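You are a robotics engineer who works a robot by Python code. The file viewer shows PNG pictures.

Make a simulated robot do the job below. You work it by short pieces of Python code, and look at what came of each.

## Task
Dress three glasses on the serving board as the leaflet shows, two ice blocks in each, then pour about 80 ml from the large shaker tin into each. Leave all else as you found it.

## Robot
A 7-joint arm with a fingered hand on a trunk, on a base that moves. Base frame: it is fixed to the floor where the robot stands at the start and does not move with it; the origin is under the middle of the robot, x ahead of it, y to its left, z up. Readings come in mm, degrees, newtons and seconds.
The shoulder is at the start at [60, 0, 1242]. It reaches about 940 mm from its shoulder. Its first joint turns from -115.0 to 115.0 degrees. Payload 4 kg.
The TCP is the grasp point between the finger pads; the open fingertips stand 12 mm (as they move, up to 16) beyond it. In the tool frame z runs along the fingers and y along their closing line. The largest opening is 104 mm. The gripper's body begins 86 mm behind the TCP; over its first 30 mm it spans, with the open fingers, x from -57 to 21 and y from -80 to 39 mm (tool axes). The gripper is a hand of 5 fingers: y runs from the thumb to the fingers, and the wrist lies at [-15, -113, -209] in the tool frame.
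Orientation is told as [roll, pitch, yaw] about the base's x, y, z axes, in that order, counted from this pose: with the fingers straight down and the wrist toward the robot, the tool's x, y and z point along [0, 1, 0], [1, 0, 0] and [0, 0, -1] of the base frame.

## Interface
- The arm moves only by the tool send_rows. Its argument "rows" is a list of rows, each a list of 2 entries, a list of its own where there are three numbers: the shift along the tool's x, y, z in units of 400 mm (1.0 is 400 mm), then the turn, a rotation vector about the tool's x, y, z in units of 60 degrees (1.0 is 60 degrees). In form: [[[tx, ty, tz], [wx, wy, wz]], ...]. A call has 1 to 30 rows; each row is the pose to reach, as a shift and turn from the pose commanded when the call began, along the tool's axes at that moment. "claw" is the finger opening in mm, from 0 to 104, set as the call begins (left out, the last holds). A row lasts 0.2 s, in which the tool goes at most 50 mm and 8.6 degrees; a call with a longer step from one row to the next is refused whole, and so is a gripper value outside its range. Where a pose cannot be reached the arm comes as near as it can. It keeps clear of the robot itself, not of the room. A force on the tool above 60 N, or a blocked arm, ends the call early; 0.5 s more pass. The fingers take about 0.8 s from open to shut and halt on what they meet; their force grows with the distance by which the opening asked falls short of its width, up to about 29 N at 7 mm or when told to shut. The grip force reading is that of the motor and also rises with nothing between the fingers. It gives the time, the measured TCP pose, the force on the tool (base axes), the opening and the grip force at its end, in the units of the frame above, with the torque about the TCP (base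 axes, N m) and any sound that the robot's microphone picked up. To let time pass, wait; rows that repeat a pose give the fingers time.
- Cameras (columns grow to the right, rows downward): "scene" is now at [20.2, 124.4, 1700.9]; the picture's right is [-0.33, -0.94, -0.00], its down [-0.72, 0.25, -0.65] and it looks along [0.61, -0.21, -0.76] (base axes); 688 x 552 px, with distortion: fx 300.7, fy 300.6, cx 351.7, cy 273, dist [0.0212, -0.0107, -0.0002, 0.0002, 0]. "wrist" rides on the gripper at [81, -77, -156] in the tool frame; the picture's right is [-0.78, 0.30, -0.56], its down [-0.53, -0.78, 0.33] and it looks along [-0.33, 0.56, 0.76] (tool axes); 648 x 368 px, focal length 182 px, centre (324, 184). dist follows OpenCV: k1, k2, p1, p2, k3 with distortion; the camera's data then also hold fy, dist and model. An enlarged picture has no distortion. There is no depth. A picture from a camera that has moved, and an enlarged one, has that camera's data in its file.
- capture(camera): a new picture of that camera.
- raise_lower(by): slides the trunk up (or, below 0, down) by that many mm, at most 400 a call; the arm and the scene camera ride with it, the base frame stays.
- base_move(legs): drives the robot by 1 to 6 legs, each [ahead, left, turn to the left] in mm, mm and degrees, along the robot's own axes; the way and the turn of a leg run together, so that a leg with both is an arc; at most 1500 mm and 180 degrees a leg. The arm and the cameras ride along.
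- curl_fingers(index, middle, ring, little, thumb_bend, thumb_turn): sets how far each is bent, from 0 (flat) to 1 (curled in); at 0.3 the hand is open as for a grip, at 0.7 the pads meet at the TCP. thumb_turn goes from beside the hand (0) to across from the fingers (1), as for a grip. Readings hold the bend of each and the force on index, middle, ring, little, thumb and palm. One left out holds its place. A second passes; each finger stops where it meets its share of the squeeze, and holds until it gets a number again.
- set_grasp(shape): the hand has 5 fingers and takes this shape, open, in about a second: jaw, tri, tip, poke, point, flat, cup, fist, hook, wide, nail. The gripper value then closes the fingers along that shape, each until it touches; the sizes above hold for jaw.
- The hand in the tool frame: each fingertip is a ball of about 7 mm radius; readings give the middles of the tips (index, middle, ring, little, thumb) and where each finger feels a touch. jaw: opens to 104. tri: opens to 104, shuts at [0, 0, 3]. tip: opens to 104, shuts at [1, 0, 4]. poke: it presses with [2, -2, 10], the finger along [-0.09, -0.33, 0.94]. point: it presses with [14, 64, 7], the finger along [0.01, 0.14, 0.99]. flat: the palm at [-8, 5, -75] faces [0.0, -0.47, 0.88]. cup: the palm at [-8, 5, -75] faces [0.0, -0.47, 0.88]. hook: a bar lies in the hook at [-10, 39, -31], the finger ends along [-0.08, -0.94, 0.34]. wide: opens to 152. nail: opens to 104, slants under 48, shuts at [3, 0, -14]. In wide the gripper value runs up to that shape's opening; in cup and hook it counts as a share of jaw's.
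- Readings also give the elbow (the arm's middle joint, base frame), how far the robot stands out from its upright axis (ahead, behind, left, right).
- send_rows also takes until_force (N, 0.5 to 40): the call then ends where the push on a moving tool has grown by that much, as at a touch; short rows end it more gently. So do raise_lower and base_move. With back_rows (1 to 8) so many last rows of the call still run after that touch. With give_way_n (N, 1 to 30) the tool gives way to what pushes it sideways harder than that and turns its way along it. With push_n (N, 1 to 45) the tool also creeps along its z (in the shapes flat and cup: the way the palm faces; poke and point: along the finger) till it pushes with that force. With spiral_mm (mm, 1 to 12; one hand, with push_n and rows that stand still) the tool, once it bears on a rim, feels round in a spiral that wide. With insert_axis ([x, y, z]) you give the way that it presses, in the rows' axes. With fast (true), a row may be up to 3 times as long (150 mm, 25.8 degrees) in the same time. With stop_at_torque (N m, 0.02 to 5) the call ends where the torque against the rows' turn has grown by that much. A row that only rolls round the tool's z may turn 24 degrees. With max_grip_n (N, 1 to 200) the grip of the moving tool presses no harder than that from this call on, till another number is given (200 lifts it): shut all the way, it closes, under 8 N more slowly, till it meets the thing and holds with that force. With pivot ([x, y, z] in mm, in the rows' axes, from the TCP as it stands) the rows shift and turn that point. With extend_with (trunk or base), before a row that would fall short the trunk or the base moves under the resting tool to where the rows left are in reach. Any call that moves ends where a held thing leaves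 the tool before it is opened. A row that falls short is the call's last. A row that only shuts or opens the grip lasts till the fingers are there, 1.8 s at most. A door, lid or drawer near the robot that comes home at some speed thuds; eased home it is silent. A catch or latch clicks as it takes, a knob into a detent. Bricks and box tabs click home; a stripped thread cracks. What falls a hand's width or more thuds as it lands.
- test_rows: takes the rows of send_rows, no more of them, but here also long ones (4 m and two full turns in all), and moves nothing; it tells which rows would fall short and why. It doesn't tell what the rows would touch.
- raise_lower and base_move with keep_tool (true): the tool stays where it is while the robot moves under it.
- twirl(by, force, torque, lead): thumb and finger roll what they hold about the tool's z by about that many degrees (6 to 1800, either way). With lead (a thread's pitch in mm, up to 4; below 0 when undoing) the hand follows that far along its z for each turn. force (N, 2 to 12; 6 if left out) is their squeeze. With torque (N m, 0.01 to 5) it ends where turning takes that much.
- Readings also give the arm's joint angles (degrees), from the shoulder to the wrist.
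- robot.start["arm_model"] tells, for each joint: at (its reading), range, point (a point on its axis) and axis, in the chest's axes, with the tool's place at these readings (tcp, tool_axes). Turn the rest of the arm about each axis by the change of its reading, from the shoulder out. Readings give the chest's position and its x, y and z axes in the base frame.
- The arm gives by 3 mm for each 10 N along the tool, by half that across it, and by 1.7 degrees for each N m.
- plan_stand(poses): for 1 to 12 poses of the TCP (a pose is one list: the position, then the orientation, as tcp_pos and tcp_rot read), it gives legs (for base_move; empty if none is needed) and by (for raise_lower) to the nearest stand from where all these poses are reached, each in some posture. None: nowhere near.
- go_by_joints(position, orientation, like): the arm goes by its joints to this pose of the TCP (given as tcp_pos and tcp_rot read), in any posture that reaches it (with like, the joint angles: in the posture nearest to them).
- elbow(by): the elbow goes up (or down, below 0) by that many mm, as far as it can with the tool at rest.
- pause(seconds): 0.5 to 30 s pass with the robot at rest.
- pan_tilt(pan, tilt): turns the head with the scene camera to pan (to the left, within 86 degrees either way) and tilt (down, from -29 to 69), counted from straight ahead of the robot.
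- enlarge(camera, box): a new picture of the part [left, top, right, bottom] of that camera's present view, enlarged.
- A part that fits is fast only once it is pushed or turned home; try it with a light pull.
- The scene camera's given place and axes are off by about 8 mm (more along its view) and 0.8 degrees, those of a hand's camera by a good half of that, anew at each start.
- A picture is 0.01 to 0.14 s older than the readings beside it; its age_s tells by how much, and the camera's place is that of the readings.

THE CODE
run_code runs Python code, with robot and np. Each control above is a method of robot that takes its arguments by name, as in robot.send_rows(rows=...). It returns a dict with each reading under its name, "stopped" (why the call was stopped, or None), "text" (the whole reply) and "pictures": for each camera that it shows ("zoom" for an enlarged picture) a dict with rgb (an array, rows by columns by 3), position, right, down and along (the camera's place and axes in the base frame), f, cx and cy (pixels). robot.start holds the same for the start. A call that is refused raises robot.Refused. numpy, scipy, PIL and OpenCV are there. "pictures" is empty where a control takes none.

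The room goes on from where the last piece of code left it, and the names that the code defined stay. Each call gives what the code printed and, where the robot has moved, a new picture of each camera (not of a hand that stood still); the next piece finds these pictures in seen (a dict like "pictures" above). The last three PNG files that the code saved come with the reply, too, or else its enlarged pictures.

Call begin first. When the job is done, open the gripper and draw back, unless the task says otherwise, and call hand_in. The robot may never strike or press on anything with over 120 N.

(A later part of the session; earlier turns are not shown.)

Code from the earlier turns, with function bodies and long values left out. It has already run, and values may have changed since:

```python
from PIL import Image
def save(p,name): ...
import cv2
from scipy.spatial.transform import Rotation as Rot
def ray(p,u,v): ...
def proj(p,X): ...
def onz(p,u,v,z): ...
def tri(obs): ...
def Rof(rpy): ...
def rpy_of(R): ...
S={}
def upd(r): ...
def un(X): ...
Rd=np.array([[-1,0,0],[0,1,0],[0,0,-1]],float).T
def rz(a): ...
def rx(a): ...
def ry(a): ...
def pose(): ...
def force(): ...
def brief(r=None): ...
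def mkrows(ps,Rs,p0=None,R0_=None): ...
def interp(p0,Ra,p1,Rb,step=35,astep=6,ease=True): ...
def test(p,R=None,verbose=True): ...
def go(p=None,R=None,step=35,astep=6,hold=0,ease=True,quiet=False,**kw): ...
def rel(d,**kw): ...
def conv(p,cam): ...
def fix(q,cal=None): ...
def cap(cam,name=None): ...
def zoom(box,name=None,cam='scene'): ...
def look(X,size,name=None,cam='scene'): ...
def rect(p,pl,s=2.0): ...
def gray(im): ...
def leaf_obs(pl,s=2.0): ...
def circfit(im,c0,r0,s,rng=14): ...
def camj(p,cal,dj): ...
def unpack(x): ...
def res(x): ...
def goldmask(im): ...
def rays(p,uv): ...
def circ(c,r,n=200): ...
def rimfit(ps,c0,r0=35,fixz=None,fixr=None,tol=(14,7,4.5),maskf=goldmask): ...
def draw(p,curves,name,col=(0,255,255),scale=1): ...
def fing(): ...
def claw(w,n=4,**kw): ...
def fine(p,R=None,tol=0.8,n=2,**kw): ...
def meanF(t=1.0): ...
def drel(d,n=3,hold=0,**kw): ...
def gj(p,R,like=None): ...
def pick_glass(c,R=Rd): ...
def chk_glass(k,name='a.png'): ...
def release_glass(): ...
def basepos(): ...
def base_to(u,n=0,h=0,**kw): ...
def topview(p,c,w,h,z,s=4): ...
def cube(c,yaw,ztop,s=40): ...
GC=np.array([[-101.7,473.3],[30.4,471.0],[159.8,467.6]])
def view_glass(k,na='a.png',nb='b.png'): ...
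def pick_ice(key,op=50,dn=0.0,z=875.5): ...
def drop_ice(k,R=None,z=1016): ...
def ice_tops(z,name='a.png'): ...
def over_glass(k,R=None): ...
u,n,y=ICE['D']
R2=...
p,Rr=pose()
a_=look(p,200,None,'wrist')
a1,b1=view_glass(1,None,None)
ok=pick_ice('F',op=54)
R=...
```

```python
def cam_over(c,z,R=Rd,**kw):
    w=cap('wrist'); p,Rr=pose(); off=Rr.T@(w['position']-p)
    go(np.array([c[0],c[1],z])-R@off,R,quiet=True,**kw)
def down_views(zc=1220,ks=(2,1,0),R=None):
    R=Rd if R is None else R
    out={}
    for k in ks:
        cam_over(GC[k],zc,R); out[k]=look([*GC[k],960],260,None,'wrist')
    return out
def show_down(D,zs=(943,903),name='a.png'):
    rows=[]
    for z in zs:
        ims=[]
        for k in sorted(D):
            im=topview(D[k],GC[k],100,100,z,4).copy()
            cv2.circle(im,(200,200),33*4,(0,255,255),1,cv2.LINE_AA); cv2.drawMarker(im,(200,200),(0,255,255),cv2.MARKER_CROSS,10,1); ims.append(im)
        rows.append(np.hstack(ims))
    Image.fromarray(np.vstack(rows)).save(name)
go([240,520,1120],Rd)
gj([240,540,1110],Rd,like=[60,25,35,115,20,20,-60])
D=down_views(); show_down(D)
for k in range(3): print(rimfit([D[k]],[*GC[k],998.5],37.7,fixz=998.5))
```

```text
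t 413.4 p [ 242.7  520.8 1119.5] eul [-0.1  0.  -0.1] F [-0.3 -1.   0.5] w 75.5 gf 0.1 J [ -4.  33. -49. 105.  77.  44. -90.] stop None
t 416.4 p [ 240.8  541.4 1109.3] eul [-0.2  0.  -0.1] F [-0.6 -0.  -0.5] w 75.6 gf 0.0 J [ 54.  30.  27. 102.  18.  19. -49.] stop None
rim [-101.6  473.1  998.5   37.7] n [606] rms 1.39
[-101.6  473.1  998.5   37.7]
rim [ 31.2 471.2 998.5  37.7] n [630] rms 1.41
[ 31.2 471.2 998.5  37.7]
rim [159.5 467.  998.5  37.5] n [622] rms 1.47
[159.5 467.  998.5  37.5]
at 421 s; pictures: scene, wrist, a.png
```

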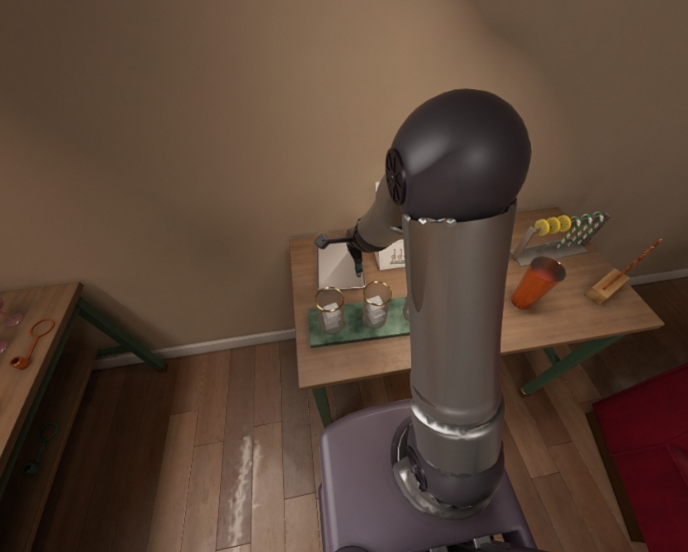

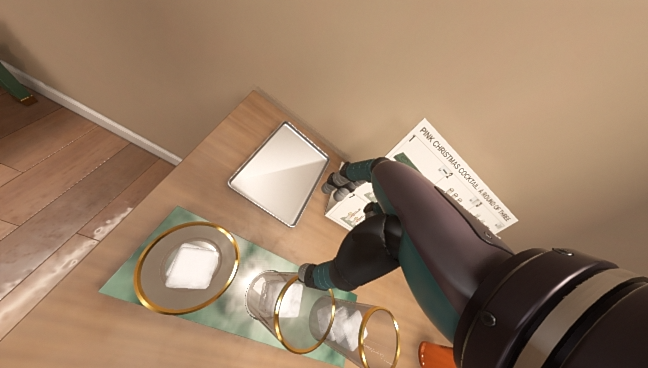

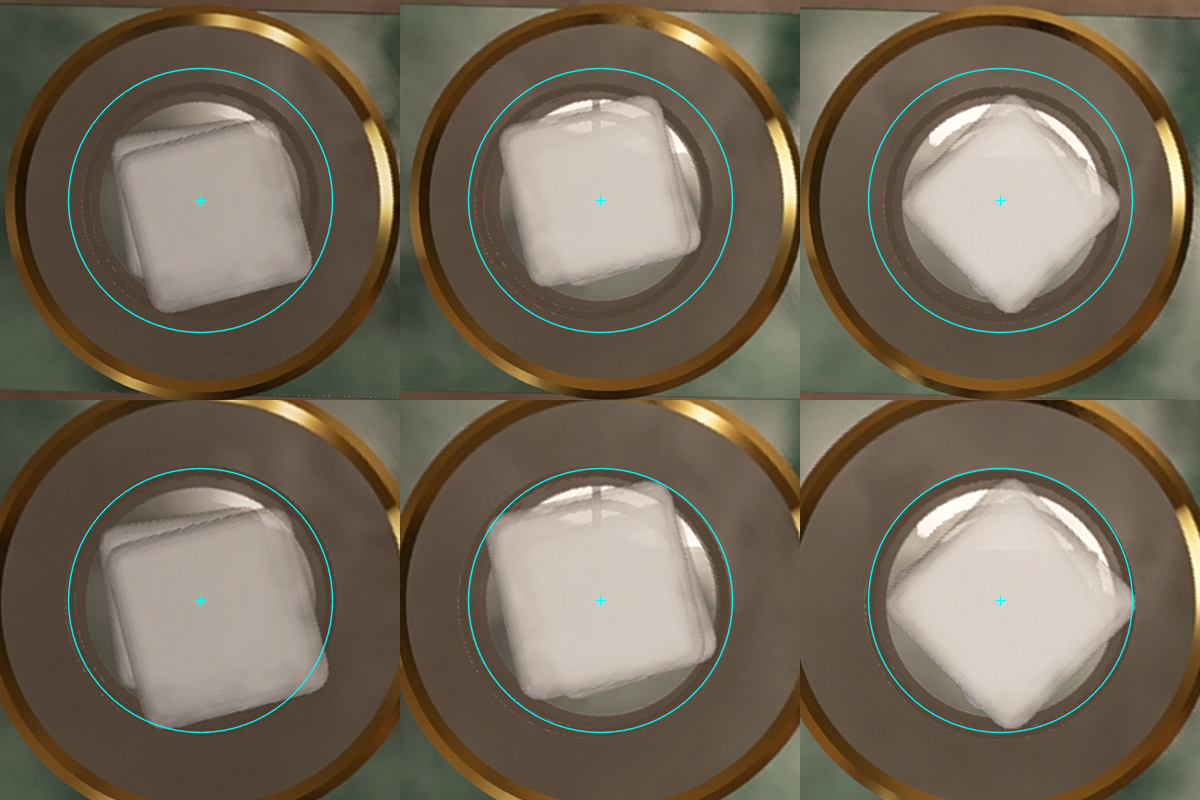

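```python
GC=np.array([[-101.6,473.1],[30.9,471.1],[159.6,467.3]])
go([120,500,1160],Rd,quiet=True)
base_to(370,0)
upd(robot.pan_tilt(pan=-15,tilt=52))
STR=np.array([[774,440.2,1056],[815.5,459.3,1056],[856,478.5,1056]])
RST=rz(-10)@Rd
claw(34,3)
go([800,470,1150],RST,quiet=True)
fine(STR[2]+[0,0,30],RST,step=20); fing()
a_=look(STR[2],200,None,'wrist'); draw(a_,[circ(s,4) for s in STR],'a.png',scale=1.3)
b_=look(STR[1],250,None); draw(b_,[circ(s,4) for s in STR],'b.png');
```

```text
t 422.4 p [ 122.3  500.  1157.4] eul [0.1 0.4 0.2] F [0.5 0.2 0.2] w 75.6 gf 0.1 J [ 27.  11.   8. 117.  32.  20. -47.] stop None
  !! off by 3.4 0.4
base (array([369.3,  -0.8]), np.float64(-0.33151634819989795)) None
t 425.1 p [ 468.7  494.3 1157. ] eul [ 0.   0.3 -0.1] F [ 0.5 -0.5  0.3] w 75.6 gf 0.1 J [ 27.  11.   8. 117.  32.  20. -47.] stop None
t 434.2 p [ 856.1  478.3 1085.8] eul [  0.   0. -10.] F [-0.3  0.2  0.4] w 32.6 gf 0.1 J [ 59.  49.   3.  71.  39.  41. -74.] stop None
{'gripper_width': 32.6, 'finger_force': 0.1, 'shape': 'tri', 'bend': [0.57, 0.57, 0.95, 0.96, 0.58, 1.0], 'finger forces': [0.0, 0.0, 0.0, 0.1, 0.1, 0.0], 'fingertips': [[8.9, 24.2, 4.3], [-9.0, 23.8, 4.0], [-25.0, -6.0, -54.5], [-35.8, -8.1, -62.1], [-0.2, -24.6, 3.3]]}
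at 434 s; pictures: scene, wrist, a.png, b.png
```

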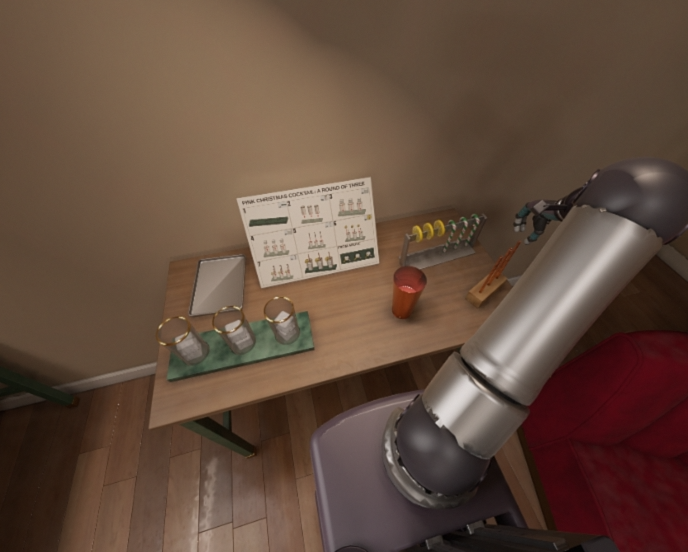

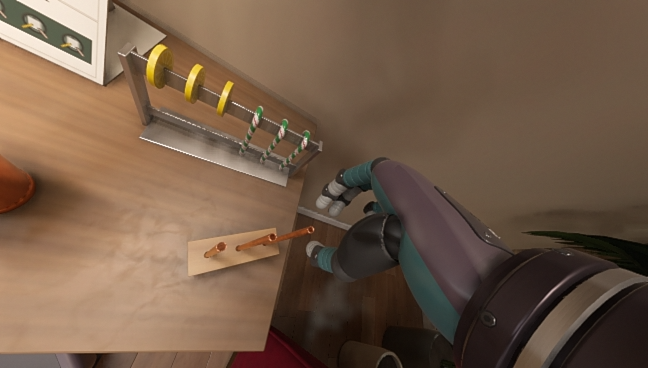

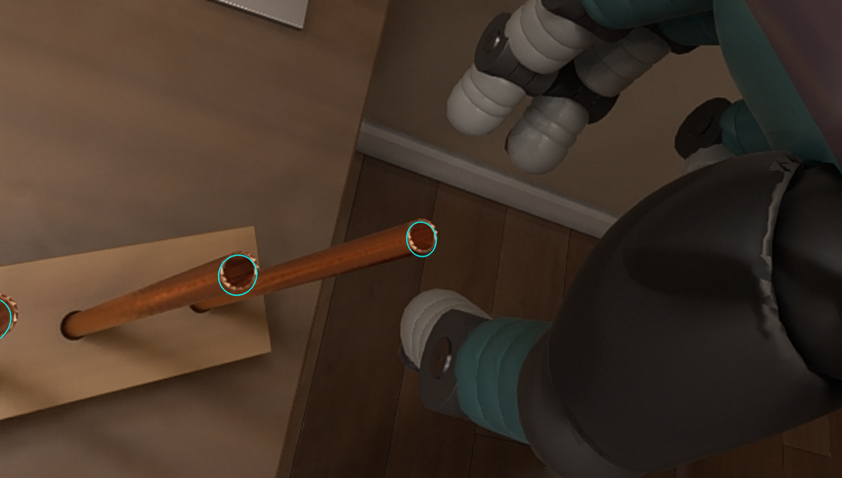

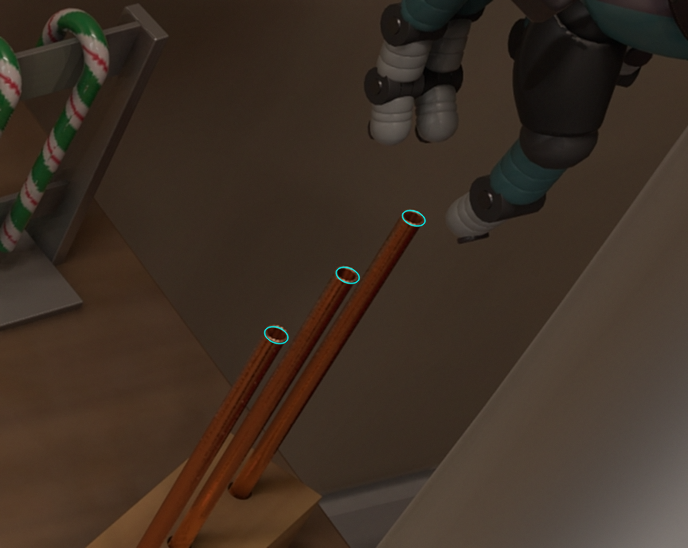

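```python
def pick_straw(i,R):
    s=STR[i]-R@np.array([0,1.5,0])
    fine(np.array([s[0],s[1],1044]),R,step=8,tol=1.0)
    claw(0,6,max_grip_n=6); fing()
    a_=look(STR[i],200,'a.png','wrist')
pick_straw(2,RST)
drel([0,0,15],5); print(meanF(1)); fing()
b_=look(STR[2]-[0,0,80],350,'b.png'); a_=look(STR[2]-[0,0,40],250,'c.png','wrist')
```

```text
t 437.3 p [ 854.9  476.2 1043.4] eul [ 0.3  0.  -9.9] F [0.3 0.7 0.4] w 32.6 gf 0.1 J [ 60.  53.   5.  72.  41.  36. -78.] stop None
{'gripper_width': 0.5, 'finger_force': 5.9, 'shape': 'tri', 'bend': [0.71, 0.69, 1.0, 1.0, 0.71, 1.0], 'finger forces': [0.0, 3.6, 0.0, 0.1, 4.3, 0.0], 'fingertips': [[8.0, 2.3, 3.4], [-8.6, 9.1, 3.2], [-25.1, -6.0, -64.1], [-36.4, -5.7, -68.9], [1.7, -7.6, 2.2]], 'touch': [None, [-5.3, 5.2, 4.2], None, None, [1.0, -1.3, 3.4]]}
t 441.4 p [ 855.   478.2 1058.1] eul [  0.3   0.  -10.1] F [0.5 0.5 0.2] w 0.5 gf 5.7 J [ 60.  51.   5.  72.  40.  38. -76.] stop None
[ 0.1 -0.1 -0.4]
{'gripper_width': 0.5, 'finger_force': 6.1, 'shape': 'tri', 'bend': [0.71, 0.69, 1.0, 1.0, 0.71, 1.0], 'finger forces': [0.0, 3.4, 0.0, 0.0, 4.3, 0.0], 'fingertips': [[8.0, 2.3, 3.4], [-8.6, 9.1, 3.2], [-24.5, -4.8, -64.7], [-37.3, -4.9, -70.0], [1.7, -7.6, 2.2]], 'touch': [None, [-5.3, 5.0, 4.2], None, None, [1.0, -1.7, 3.3]]}
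at 442 s; pictures: scene, wrist, a.png, b.png, c.png
```

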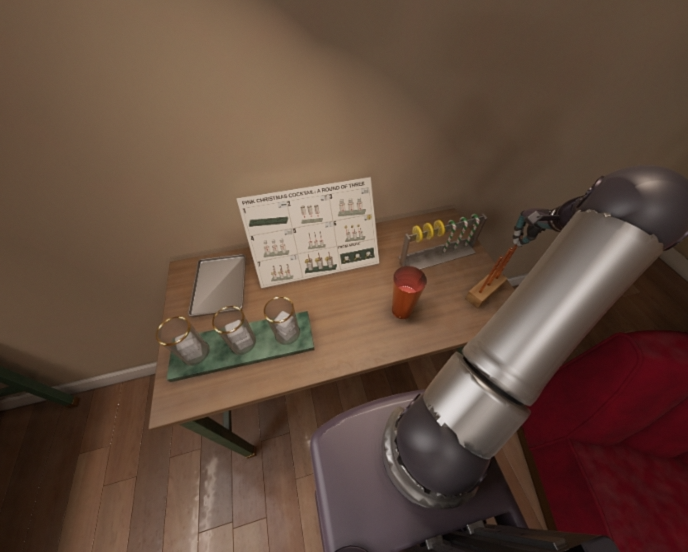

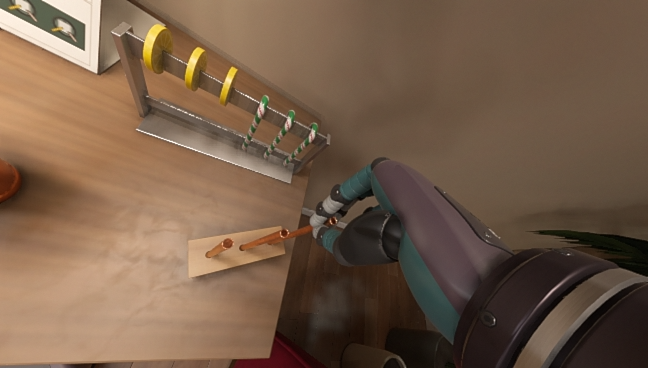

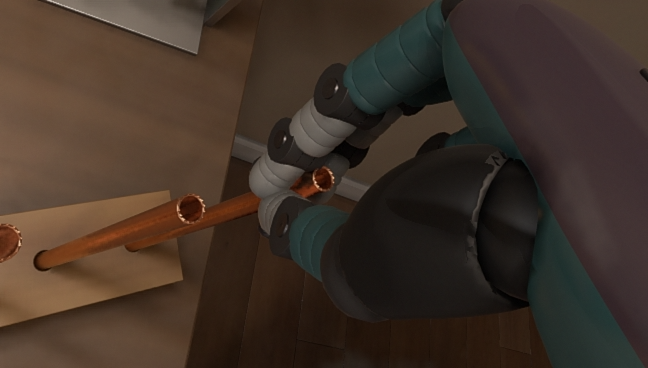

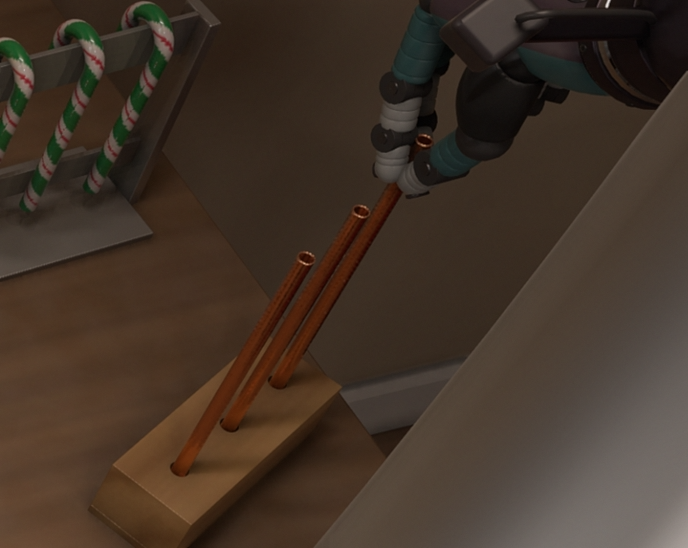

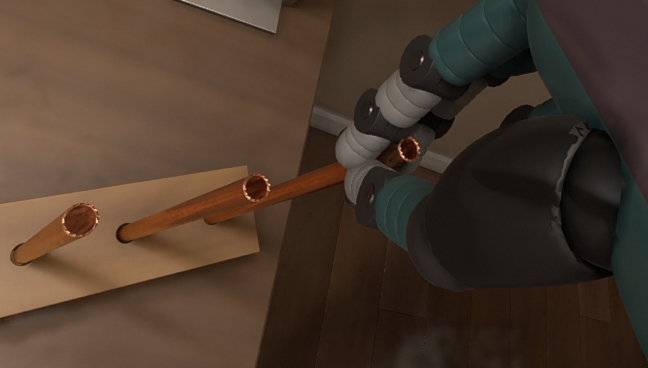

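```python
drel([0,0,45],12); fing()
drel([0,0,30],4); 
p,Rr=pose()
b_=look(p-[0,0,100],330,'b.png'); a_=look(p-[0,0,150],330,'c.png','wrist')
draw(a_,[np.array([p,p-[0,0,198]])],'c.png'); draw(b_,[np.array([p,p-[0,0,198]])],'b.png');
```

```text
t 445.4 p [ 854.8  476.5 1103.1] eul [  0.3   0.  -10.1] F [-0.3 -1.  -1. ] w 0.5 gf 5.6 J [ 58.  47.   1.  71.  40.  42. -73.] stop None
{'gripper_width': 0.5, 'finger_force': 5.6, 'shape': 'tri', 'bend': [0.71, 0.69, 1.0, 1.0, 0.71, 1.0], 'finger forces': [0.0, 3.6, 0.0, 0.0, 4.2, 0.0], 'fingertips': [[8.0, 2.3, 3.4], [-8.6, 9.1, 3.2], [-24.5, -4.8, -64.7], [-37.3, -4.9, -70.0], [1.7, -7.6, 2.2]], 'touch': [None, [-4.6, 5.2, 2.6], None, None, [1.4, -0.9, 2.9]]}
t 446.8 p [ 855.6  477.7 1132.7] eul [  0.3   0.  -10.1] F [-0.4 -0.9  0. ] w 0.5 gf 6.0 J [ 58.  45.   0.  69.  39.  46. -70.] stop None
at 447 s; pictures: scene, wrist, c.png, b.png
```

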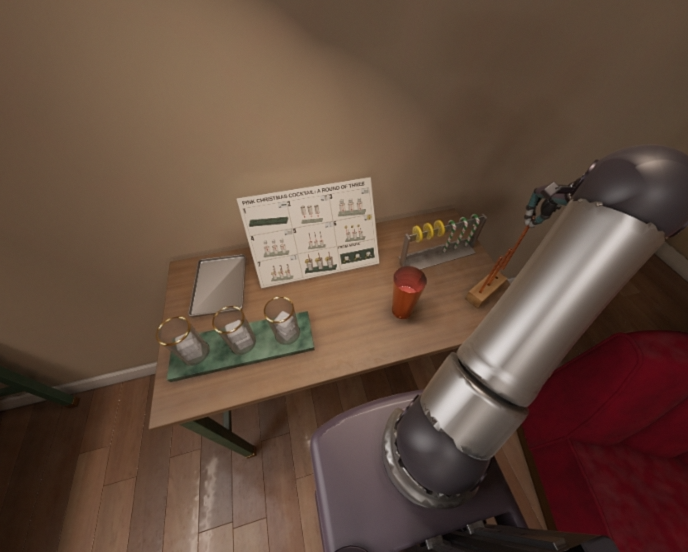

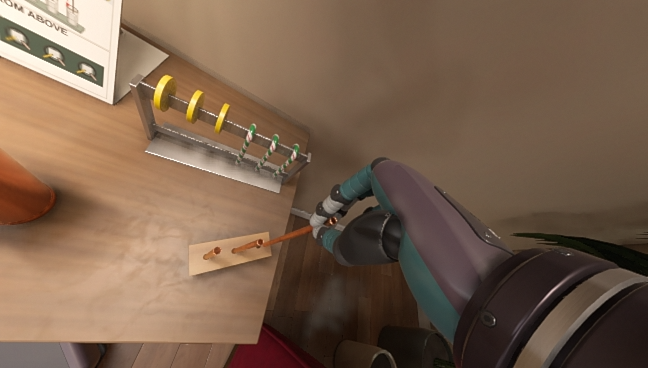

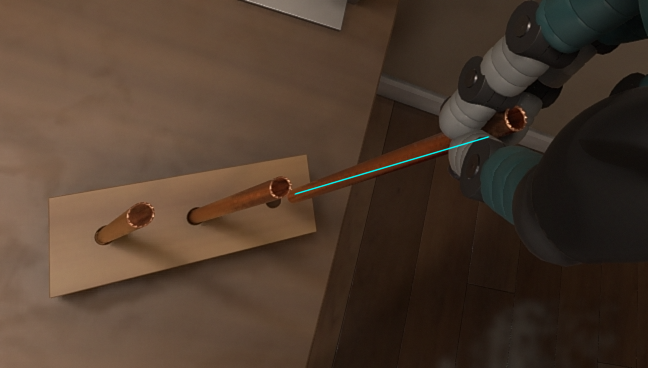

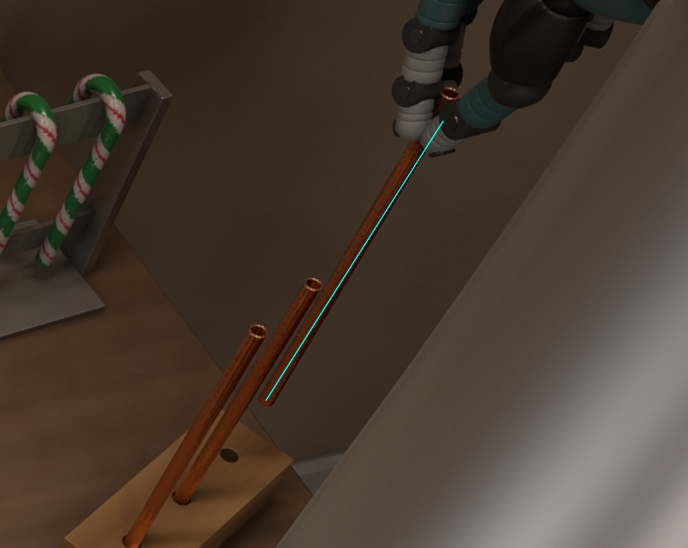

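```python
print(tri([(b_,266,402),(a_,293,196)])[0]-pose()[0])
def azp(k,az,r): return GC[k]+r*np.array([np.cos(np.radians(az)),np.sin(np.radians(az))])
go([850,500,1275],RST,step=20,quiet=True)
go([400,560,1275],Rd,step=25,quiet=True)
tg=azp(0,100,26.5)
RSP=rz(25)@Rd
go([*tg,1260],RSP,step=25,quiet=True)
fine(np.array([*tg,1212]),RSP,step=10)
upd(robot.pause(seconds=1))
p,Rr=pose()
b_=look(p-[0,0,210],220,None); a_=look(p-[0,0,210],220,None,'wrist')
cs=[np.array([p,p-[0,0,200]]),circ([*GC[0],998.5],37.7),np.array([[*tg,943]]),np.array([[*tg,863]])]
draw(a_,cs,'c.png'); draw(b_,cs,'b.png');
```

```text
[  -0.5   -1.4 -197.9]
t 455.0 p [ 398.4  556.1 1273.7] eul [0.2 0.1 0.5] F [ 0.4 -0.2 -0.1] w 0.0 gf 5.8 J [ 11.   8.   5.  99.   6.  36. -11.] stop None
  !! off by 4.4 0.5
t 464.3 p [-106.   500.6 1213.6] eul [-0.1 -0.2 25.4] F [ 0.8  0.  -0.4] w 0.0 gf 5.9 J [-42.  36.  14.  72. -34.  44.  44.] stop None
at 465 s; pictures: scene, wrist, c.png, b.png
```

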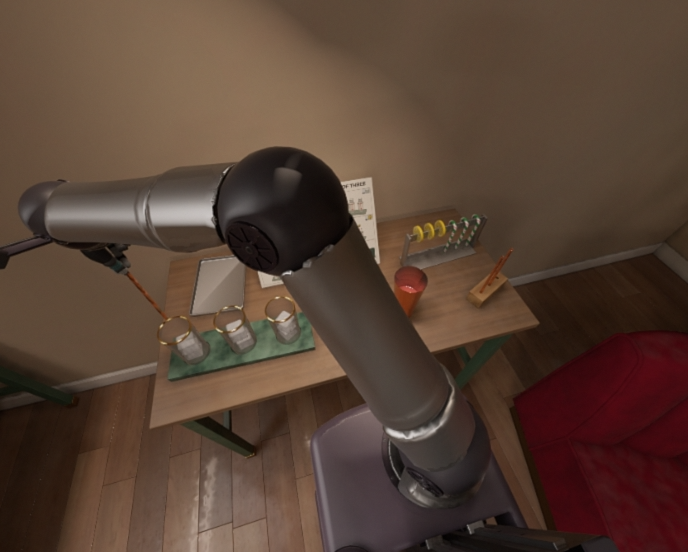

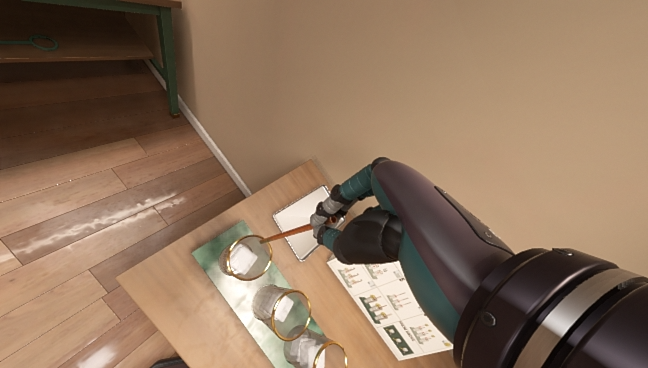

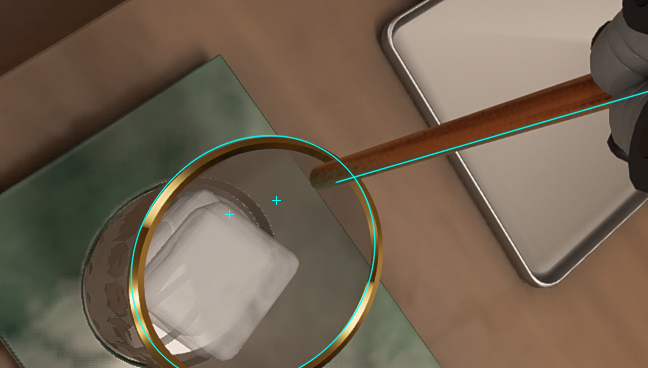

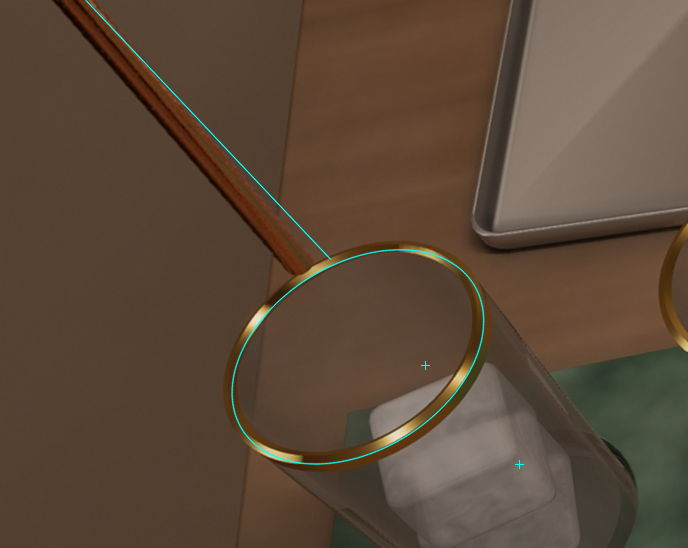

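```python
X,e=tri([(b_,303,266),(a_,320,179)]); print(X,e,X-p, onz(a_,320,179,p[2]-198)-p)
off=X-p
fine(np.array([tg[0]-off[0],tg[1]-off[1],1153]),RSP,step=8)
p,Rr=pose()
b_=look(p-[0,0,210],180,None); a_=look(p-[0,0,210],180,None,'wrist')
cs=[np.array([p+off]),circ([*GC[0],998.5],37.7),np.array([[*tg,943]]),np.array([[*tg,863]])]
draw(a_,cs,'c.png'); draw(b_,cs,'b.png');
```

```text
[-110.8  495.6 1020.2] [0. 0.] [  -4.8   -5.1 -193.6] [  -4.3   -3.9 -198. ]
t 468.9 p [-102.6  504.1 1153.3] eul [ 0.1  0.3 25. ] F [ 0.3 -0.2 -0.1] w 0.0 gf 5.7 J [-43.  39.  10.  76. -37.  35.  49.] stop None
at 469 s; pictures: scene, wrist, c.png, b.png
```

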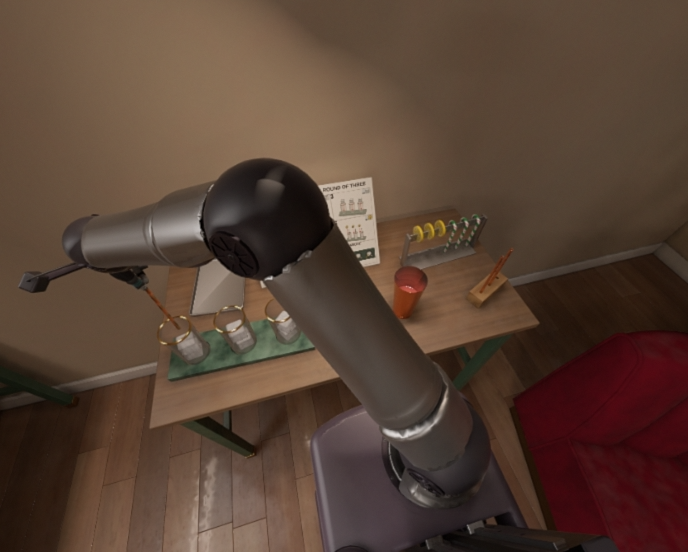

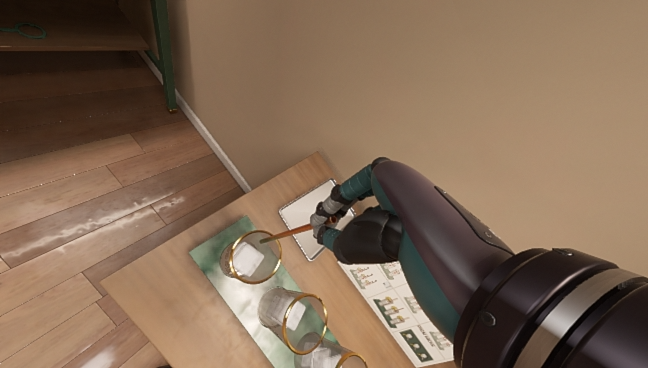

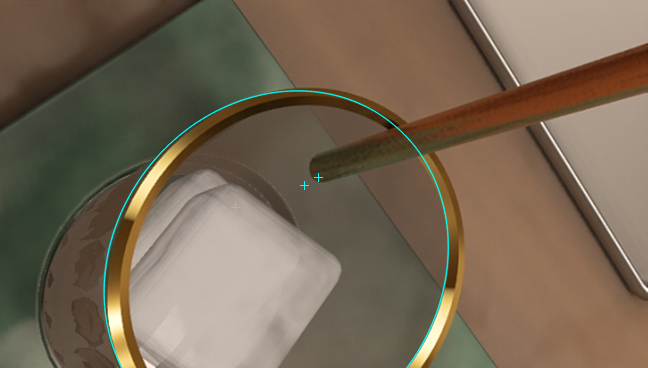

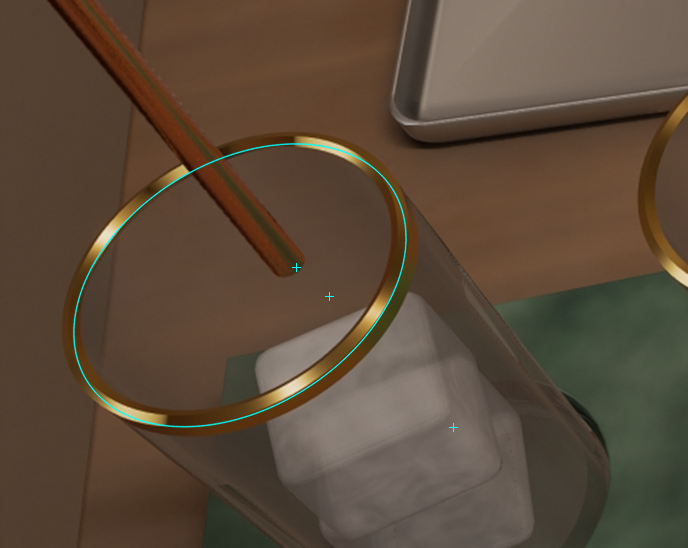

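```python
go([p[0]+1.5,p[1]-0.5,1057],RSP,step=5,until_force=1.5); fing()
p,Rr=pose()
b_=look([*GC[0],940],260,'b.png'); a_=look([*GC[0],940],220,'c.png','wrist')
```

```text
t 474.0 p [ -99.9  504.  1059.2] eul [-0.1 -0.3 25. ] F [-0.9  0.1  0.8] w 0.4 gf 5.0 J [-48.  46.   4.  80. -44.  25.  59.] stop stopped in row 22: the force on the tool changed by as much as was asked; the commanded pose now lies on the row's line, as far along as the tool got
  >> ["stopped in row 22: the force on the tool changed by as much as was asked; the commanded pose now lies on the row's line, as far along as the tool got"]
{'gripper_width': 0.4, 'finger_force': 5.0, 'shape': 'tri', 'bend': [0.71, 0.7, 1.0, 1.0, 0.71, 1.0], 'finger forces': [4.8, 4.2, 0.0, 0.0, 3.6, 0.0], 'fingertips': [[6.9, 1.6, 2.3], [-8.4, 7.7, 2.9], [-24.5, -4.8, -64.7], [-37.3, -4.9, -70.0], [0.0, -5.9, 1.7]], 'touch': [[3.5, 1.9, 2.3], [-3.9, 5.6, 3.3], None, None, [2.0, 0.4, 2.6]]}
at 474 s; pictures: scene, wrist, b.png, c.png
```

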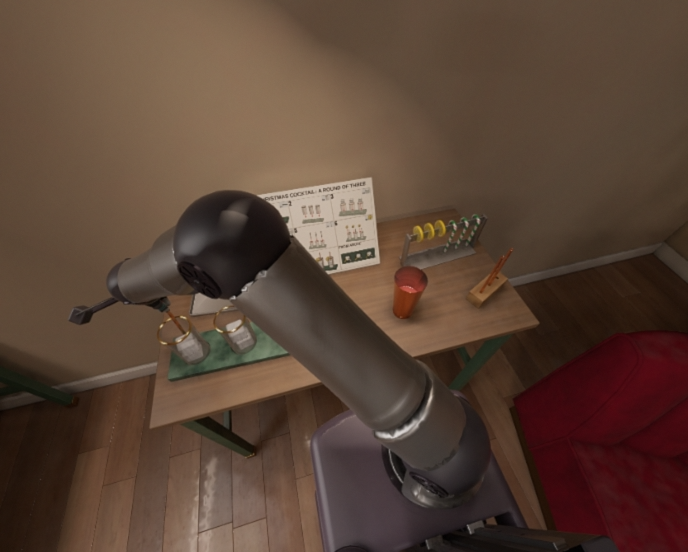

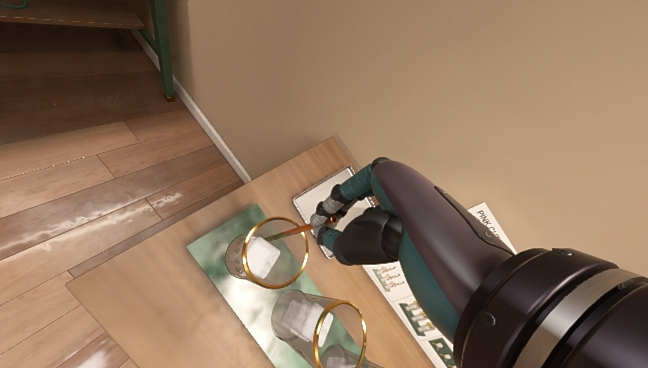

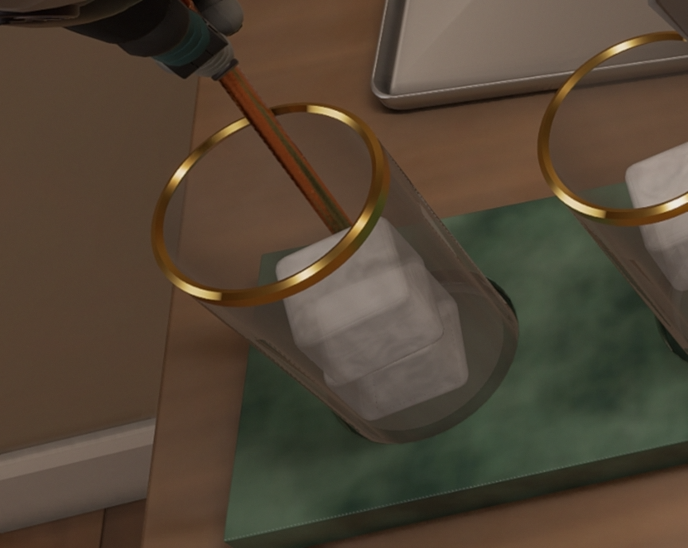

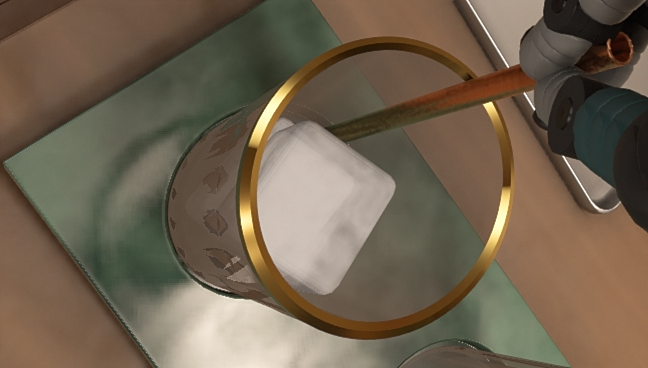

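```python
claw(22,4); claw(34,3); drel([0,0,40],5)
b0=look([*GC[0],960],300,'b.png','wrist')
def fetch_straw(i):
    p,_=pose(); go([p[0],p[1],1150],quiet=True)
    go([400,560,1170],Rd,quiet=True)
    go([STR[i][0],STR[i][1],1130],RST,quiet=True)
    fine(STR[i]+[0,0,28],RST,step=20)
    a_=look(STR[i],200,None,'wrist'); draw(a_,[circ(s,4) for s in STR[:i+1]],'c.png')
    pick_straw(i,RST)
    drel([0,0,60],14); fing()
    drel([0,0,30],4)
fetch_straw(1)
```

```text
t 478.1 p [-100.4  504.1 1098.4] eul [ 0.  -0.5 24.8] F [-0.1 -0.8 -0.7] w 33.6 gf 0.0 J [-46.  43.   7.  79. -41.  29.  55.] stop None
t 487.8 p [ 817.8  456.6 1129.2] eul [ -0.4  -0.1 -10. ] F [ 0.4 -0.4 -0.4] w 33.6 gf 0.1 J [ 79.  43.  34.  80.   6.  36. -52.] stop None
  !! off by 3.6 0.4
t 489.9 p [ 815.4  458.9 1084. ] eul [  0.1   0.  -10. ] F [0.  0.3 0.1] w 33.6 gf 0.0 J [ 79.  48.  34.  83.   6.  30. -54.] stop None
t 493.1 p [ 813.7  457.6 1043.5] eul [  0.1   0.  -10. ] F [-0.6 -0.5 -0.4] w 33.6 gf 0.1 J [ 79.  52.  34.  83.   5.  26. -56.] stop None
{'gripper_width': 0.0, 'finger_force': 4.3, 'shape': 'tri', 'bend': [0.69, 0.71, 1.0, 1.0, 0.7, 1.0], 'finger forces': [3.6, 3.3, 0.0, 0.0, 3.1, 0.1], 'fingertips': [[9.2, 7.2, 4.2], [-8.6, 5.0, 3.0], [-24.7, -6.4, -62.2], [-35.5, -7.1, -67.6], [-0.1, -4.8, 3.0]], 'touch': [[4.2, 6.3, 3.3], [-3.3, 4.9, 3.7], None, None, [0.1, 0.8, 2.8]]}
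t 498.7 p [ 813.1  458.2 1102.5] eul [  0.1   0.  -10. ] F [0.6 0.2 0.5] w 0.0 gf 4.1 J [ 79.  45.  34.  82.   6.  32. -54.] stop None
{'gripper_width': 0.0, 'finger_force': 4.1, 'shape': 'tri', 'bend': [0.69, 0.71, 1.0, 1.0, 0.7, 1.0], 'finger forces': [3.5, 3.3, 0.0, 0.0, 2.9, 0.1], 'fingertips': [[9.2, 7.2, 4.2], [-8.6, 5.0, 3.0], [-24.7, -6.4, -62.2], [-35.9, -6.1, -67.6], [-0.1, -4.8, 3.0]], 'touch': [[3.3, 6.2, 3.9], [-2.8, 4.2, 3.6], None, None, [0.9, 1.2, 2.0]]}
t 500.0 p [ 814.4  457.5 1133.7] eul [  0.1   0.  -10. ] F [0.8 0.2 0. ] w 0.0 gf 4.8 J [ 79.  43.  35.  81.   7.  35. -52.] stop None
at 500 s; pictures: scene, wrist, b.png, c.png, a.png
```

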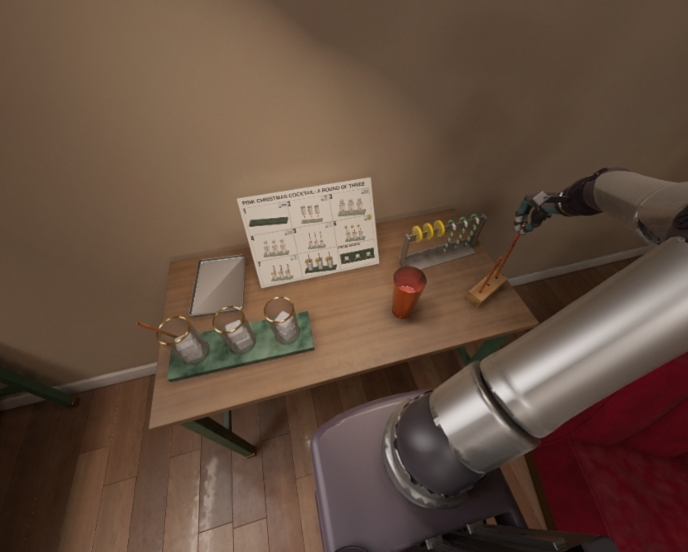

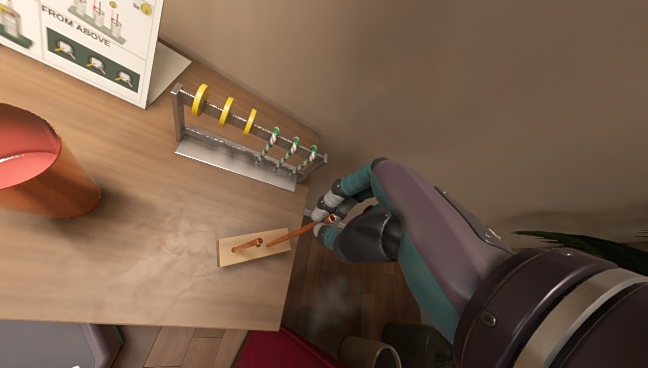

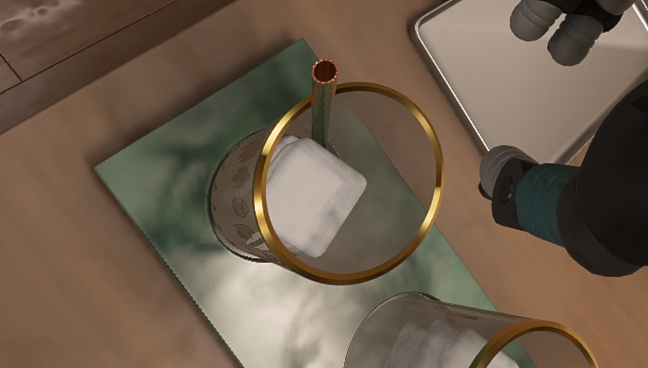

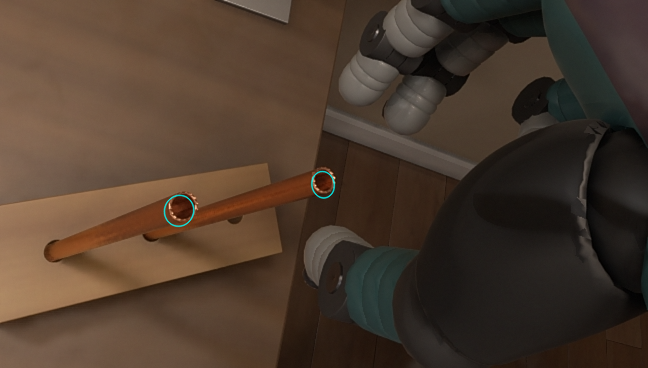

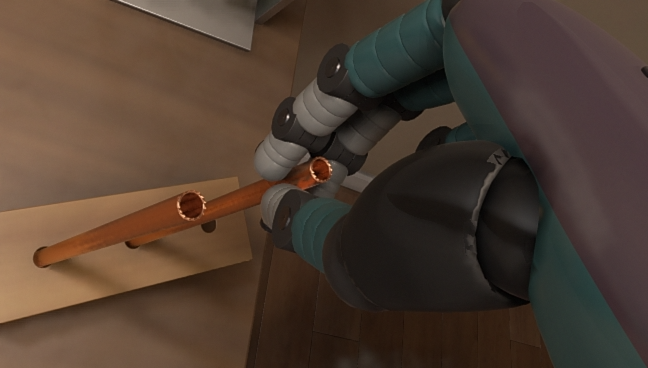

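```python
def carry_straw(k,az,r=26.5):
    global tg,p,a_,b_
    tg=azp(k,az,r); p,_=pose()
    go([p[0],p[1]+20,1275],RST,step=20,quiet=True)
    go([400,560,1275],Rd,step=25,quiet=True)
    go([*tg,1260],RSP,step=25,quiet=True)
    fine(np.array([*tg,1220]),RSP,step=10)
    upd(robot.pause(seconds=0.6))
    straw_view(k)
def straw_view(k,off=np.array([0,0,-198.])):
    global p,a_,b_
    p,Rr=pose()
    b_=look(p-[0,0,210],200,None); a_=look(p-[0,0,210],200,None,'wrist')
    cs=[np.array([p+off]),circ([*GC[k],998.5],37.7),np.array([[*tg,943]])]
    draw(a_,cs,'c.png'); draw(b_,cs,'b.png')
carry_straw(1,108,27.5)
```

```text
t 514.7 p [  21.9  496.3 1221.5] eul [-0.5  0.2 25. ] F [0.  0.4 0. ] w 0.0 gf 3.8 J [ -8.  25.  43.  92. -45.  39.  45.] stop None
at 515 s; pictures: scene, wrist, c.png, b.png
```

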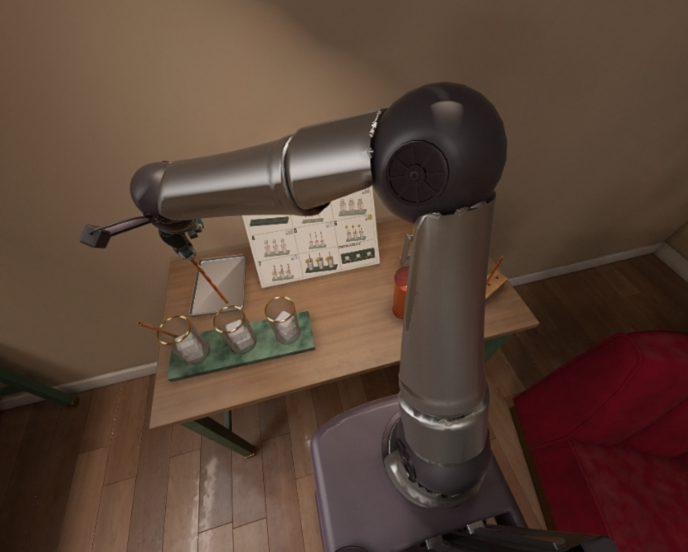

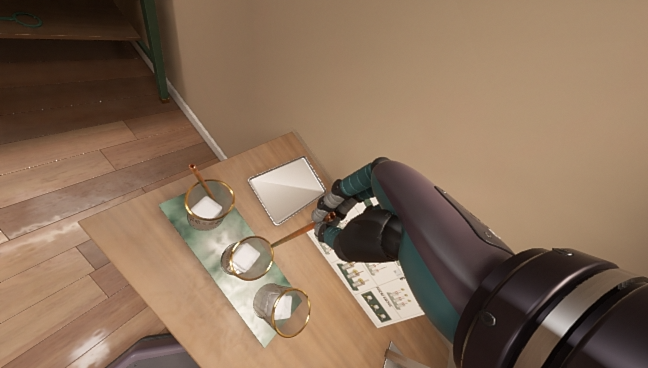

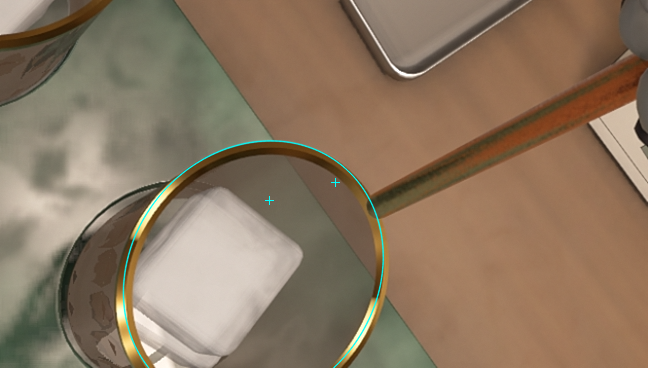

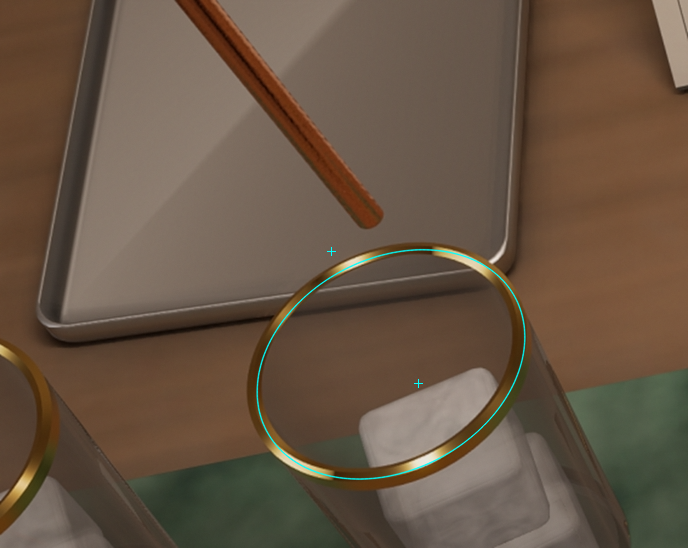

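```python
def plumb(tipX,grip_t=(0,4,3)):
    global Rs,tip_t
    p,Rr=pose(); tip_t=Rr.T@(tipX-p); d=tipX-(p+Rr@np.array(grip_t,float)); d/=np.linalg.norm(d)
    Rs=Rot.align_vectors([[0,0,-1]],[d])[0].as_matrix()@Rr
    print('tip in tool',tip_t,'tilt',np.degrees(np.arccos(-d[2])).round(1))
X,e=tri([(b_,371,218),(a_,376,207)]); print(X,e,X-p)
plumb(X)
fine(np.array([*tg,1015])-Rs@tip_t,Rs,step=8,astep=2)
fine(np.array([*tg,957])-Rs@tip_t,Rs,step=8)
straw_view(1,pose()[1]@tip_t)
```

```text
[  35.2  499.5 1030. ] [0.3 0.3] [  13.2    3.4 -191.5]
tip in tool [-13.7  -0.9 191.4] tilt 4.5
t 518.1 p [  23.6  493.  1206.2] eul [ 1.6  4.  25.2] F [ 0.6  0.1 -1. ] w 0.0 gf 4.4 J [ -6.  24.  42.  97. -45.  32.  48.] stop None
t 520.4 p [  24.4  494.6 1152. ] eul [ 1.5  4.  25.2] F [ 0.3 -0.4  0.4] w 0.0 gf 4.5 J [-12.  28.  34. 101. -53.  24.  57.] stop None
  !! off by 3.2 0.2
t 522.0 p [  24.2  494.4 1148.9] eul [ 1.2  4.3 25.1] F [-1.  -0.6  0.6] w 0.0 gf 4.0 J [-12.  28.  34. 100. -53.  24.  56.] stop None
at 522 s; pictures: scene, wrist, c.png, b.png
```

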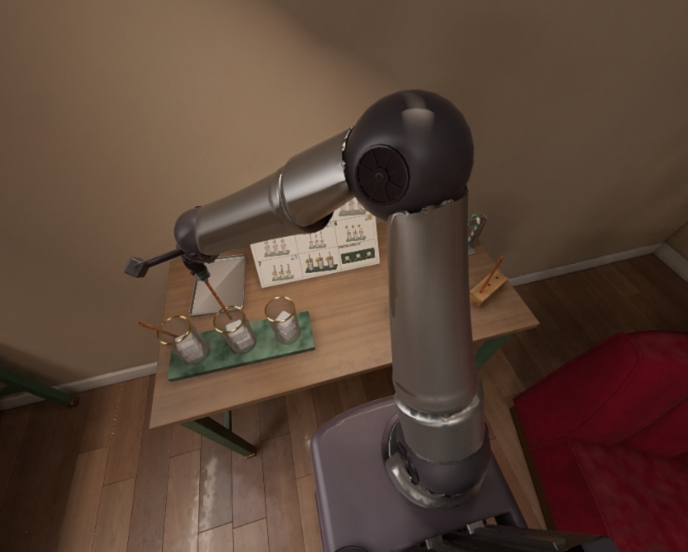

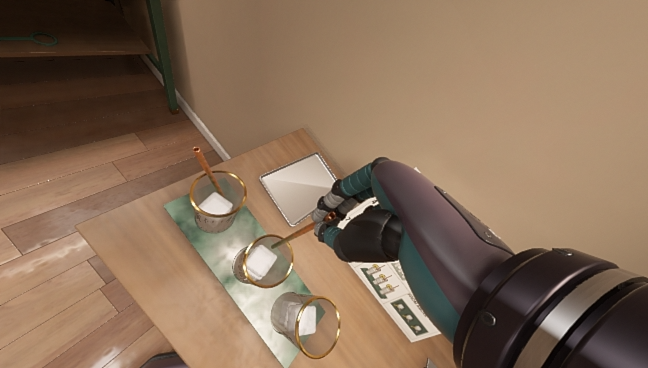

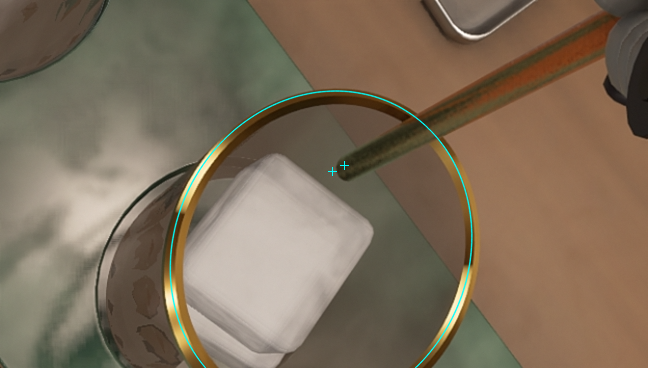

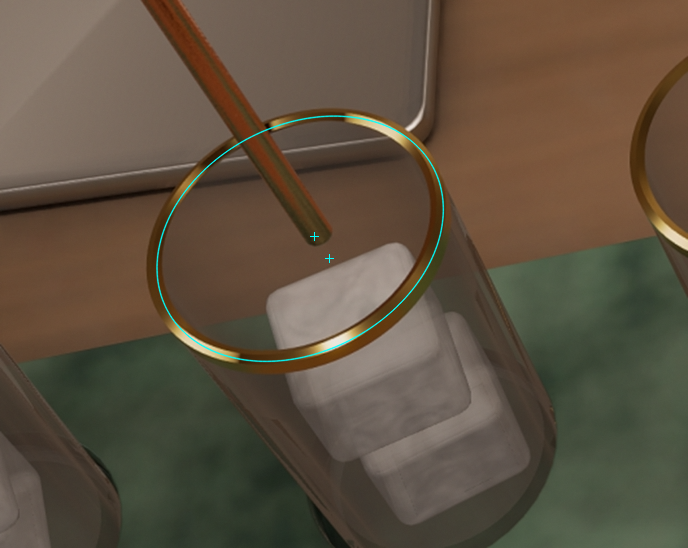

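```python
go([p[0]-1.2,p[1]+1.2,1053],Rs,step=5,until_force=1.5); fing()
p,Rr=pose()
b_=look([*GC[1],950],260,'b.png'); a_=look([*GC[1],950],220,'c.png','wrist')
```

```text
t 526.9 p [  21.5  494.1 1058.7] eul [ 1.8  4.2 25.2] F [ 0.5 -1.  -0.6] w 0.0 gf 4.5 J [-29.  35.  12. 104. -80.  11.  88.] stop stopped in row 22: the force on the tool changed by as much as was asked; the commanded pose now lies on the row's line, as far along as the tool got
  >> ["stopped in row 22: the force on the tool changed by as much as was asked; the commanded pose now lies on the row's line, as far along as the tool got"]
{'gripper_width': 0.0, 'finger_force': 4.5, 'shape': 'tri', 'bend': [0.7, 0.71, 1.0, 1.0, 0.7, 1.0], 'finger forces': [3.8, 3.7, 0.0, 0.1, 1.5, 0.0], 'fingertips': [[8.3, 5.9, 3.8], [-8.8, 2.6, 1.6], [-25.3, -6.1, -62.9], [-36.9, -6.1, -68.1], [0.5, -2.7, 3.0]], 'touch': [[4.1, 8.1, 1.8], [-3.7, 7.5, 0.9], None, None, [0.2, 4.4, 1.9]]}
at 527 s; pictures: scene, wrist, b.png, c.png
```

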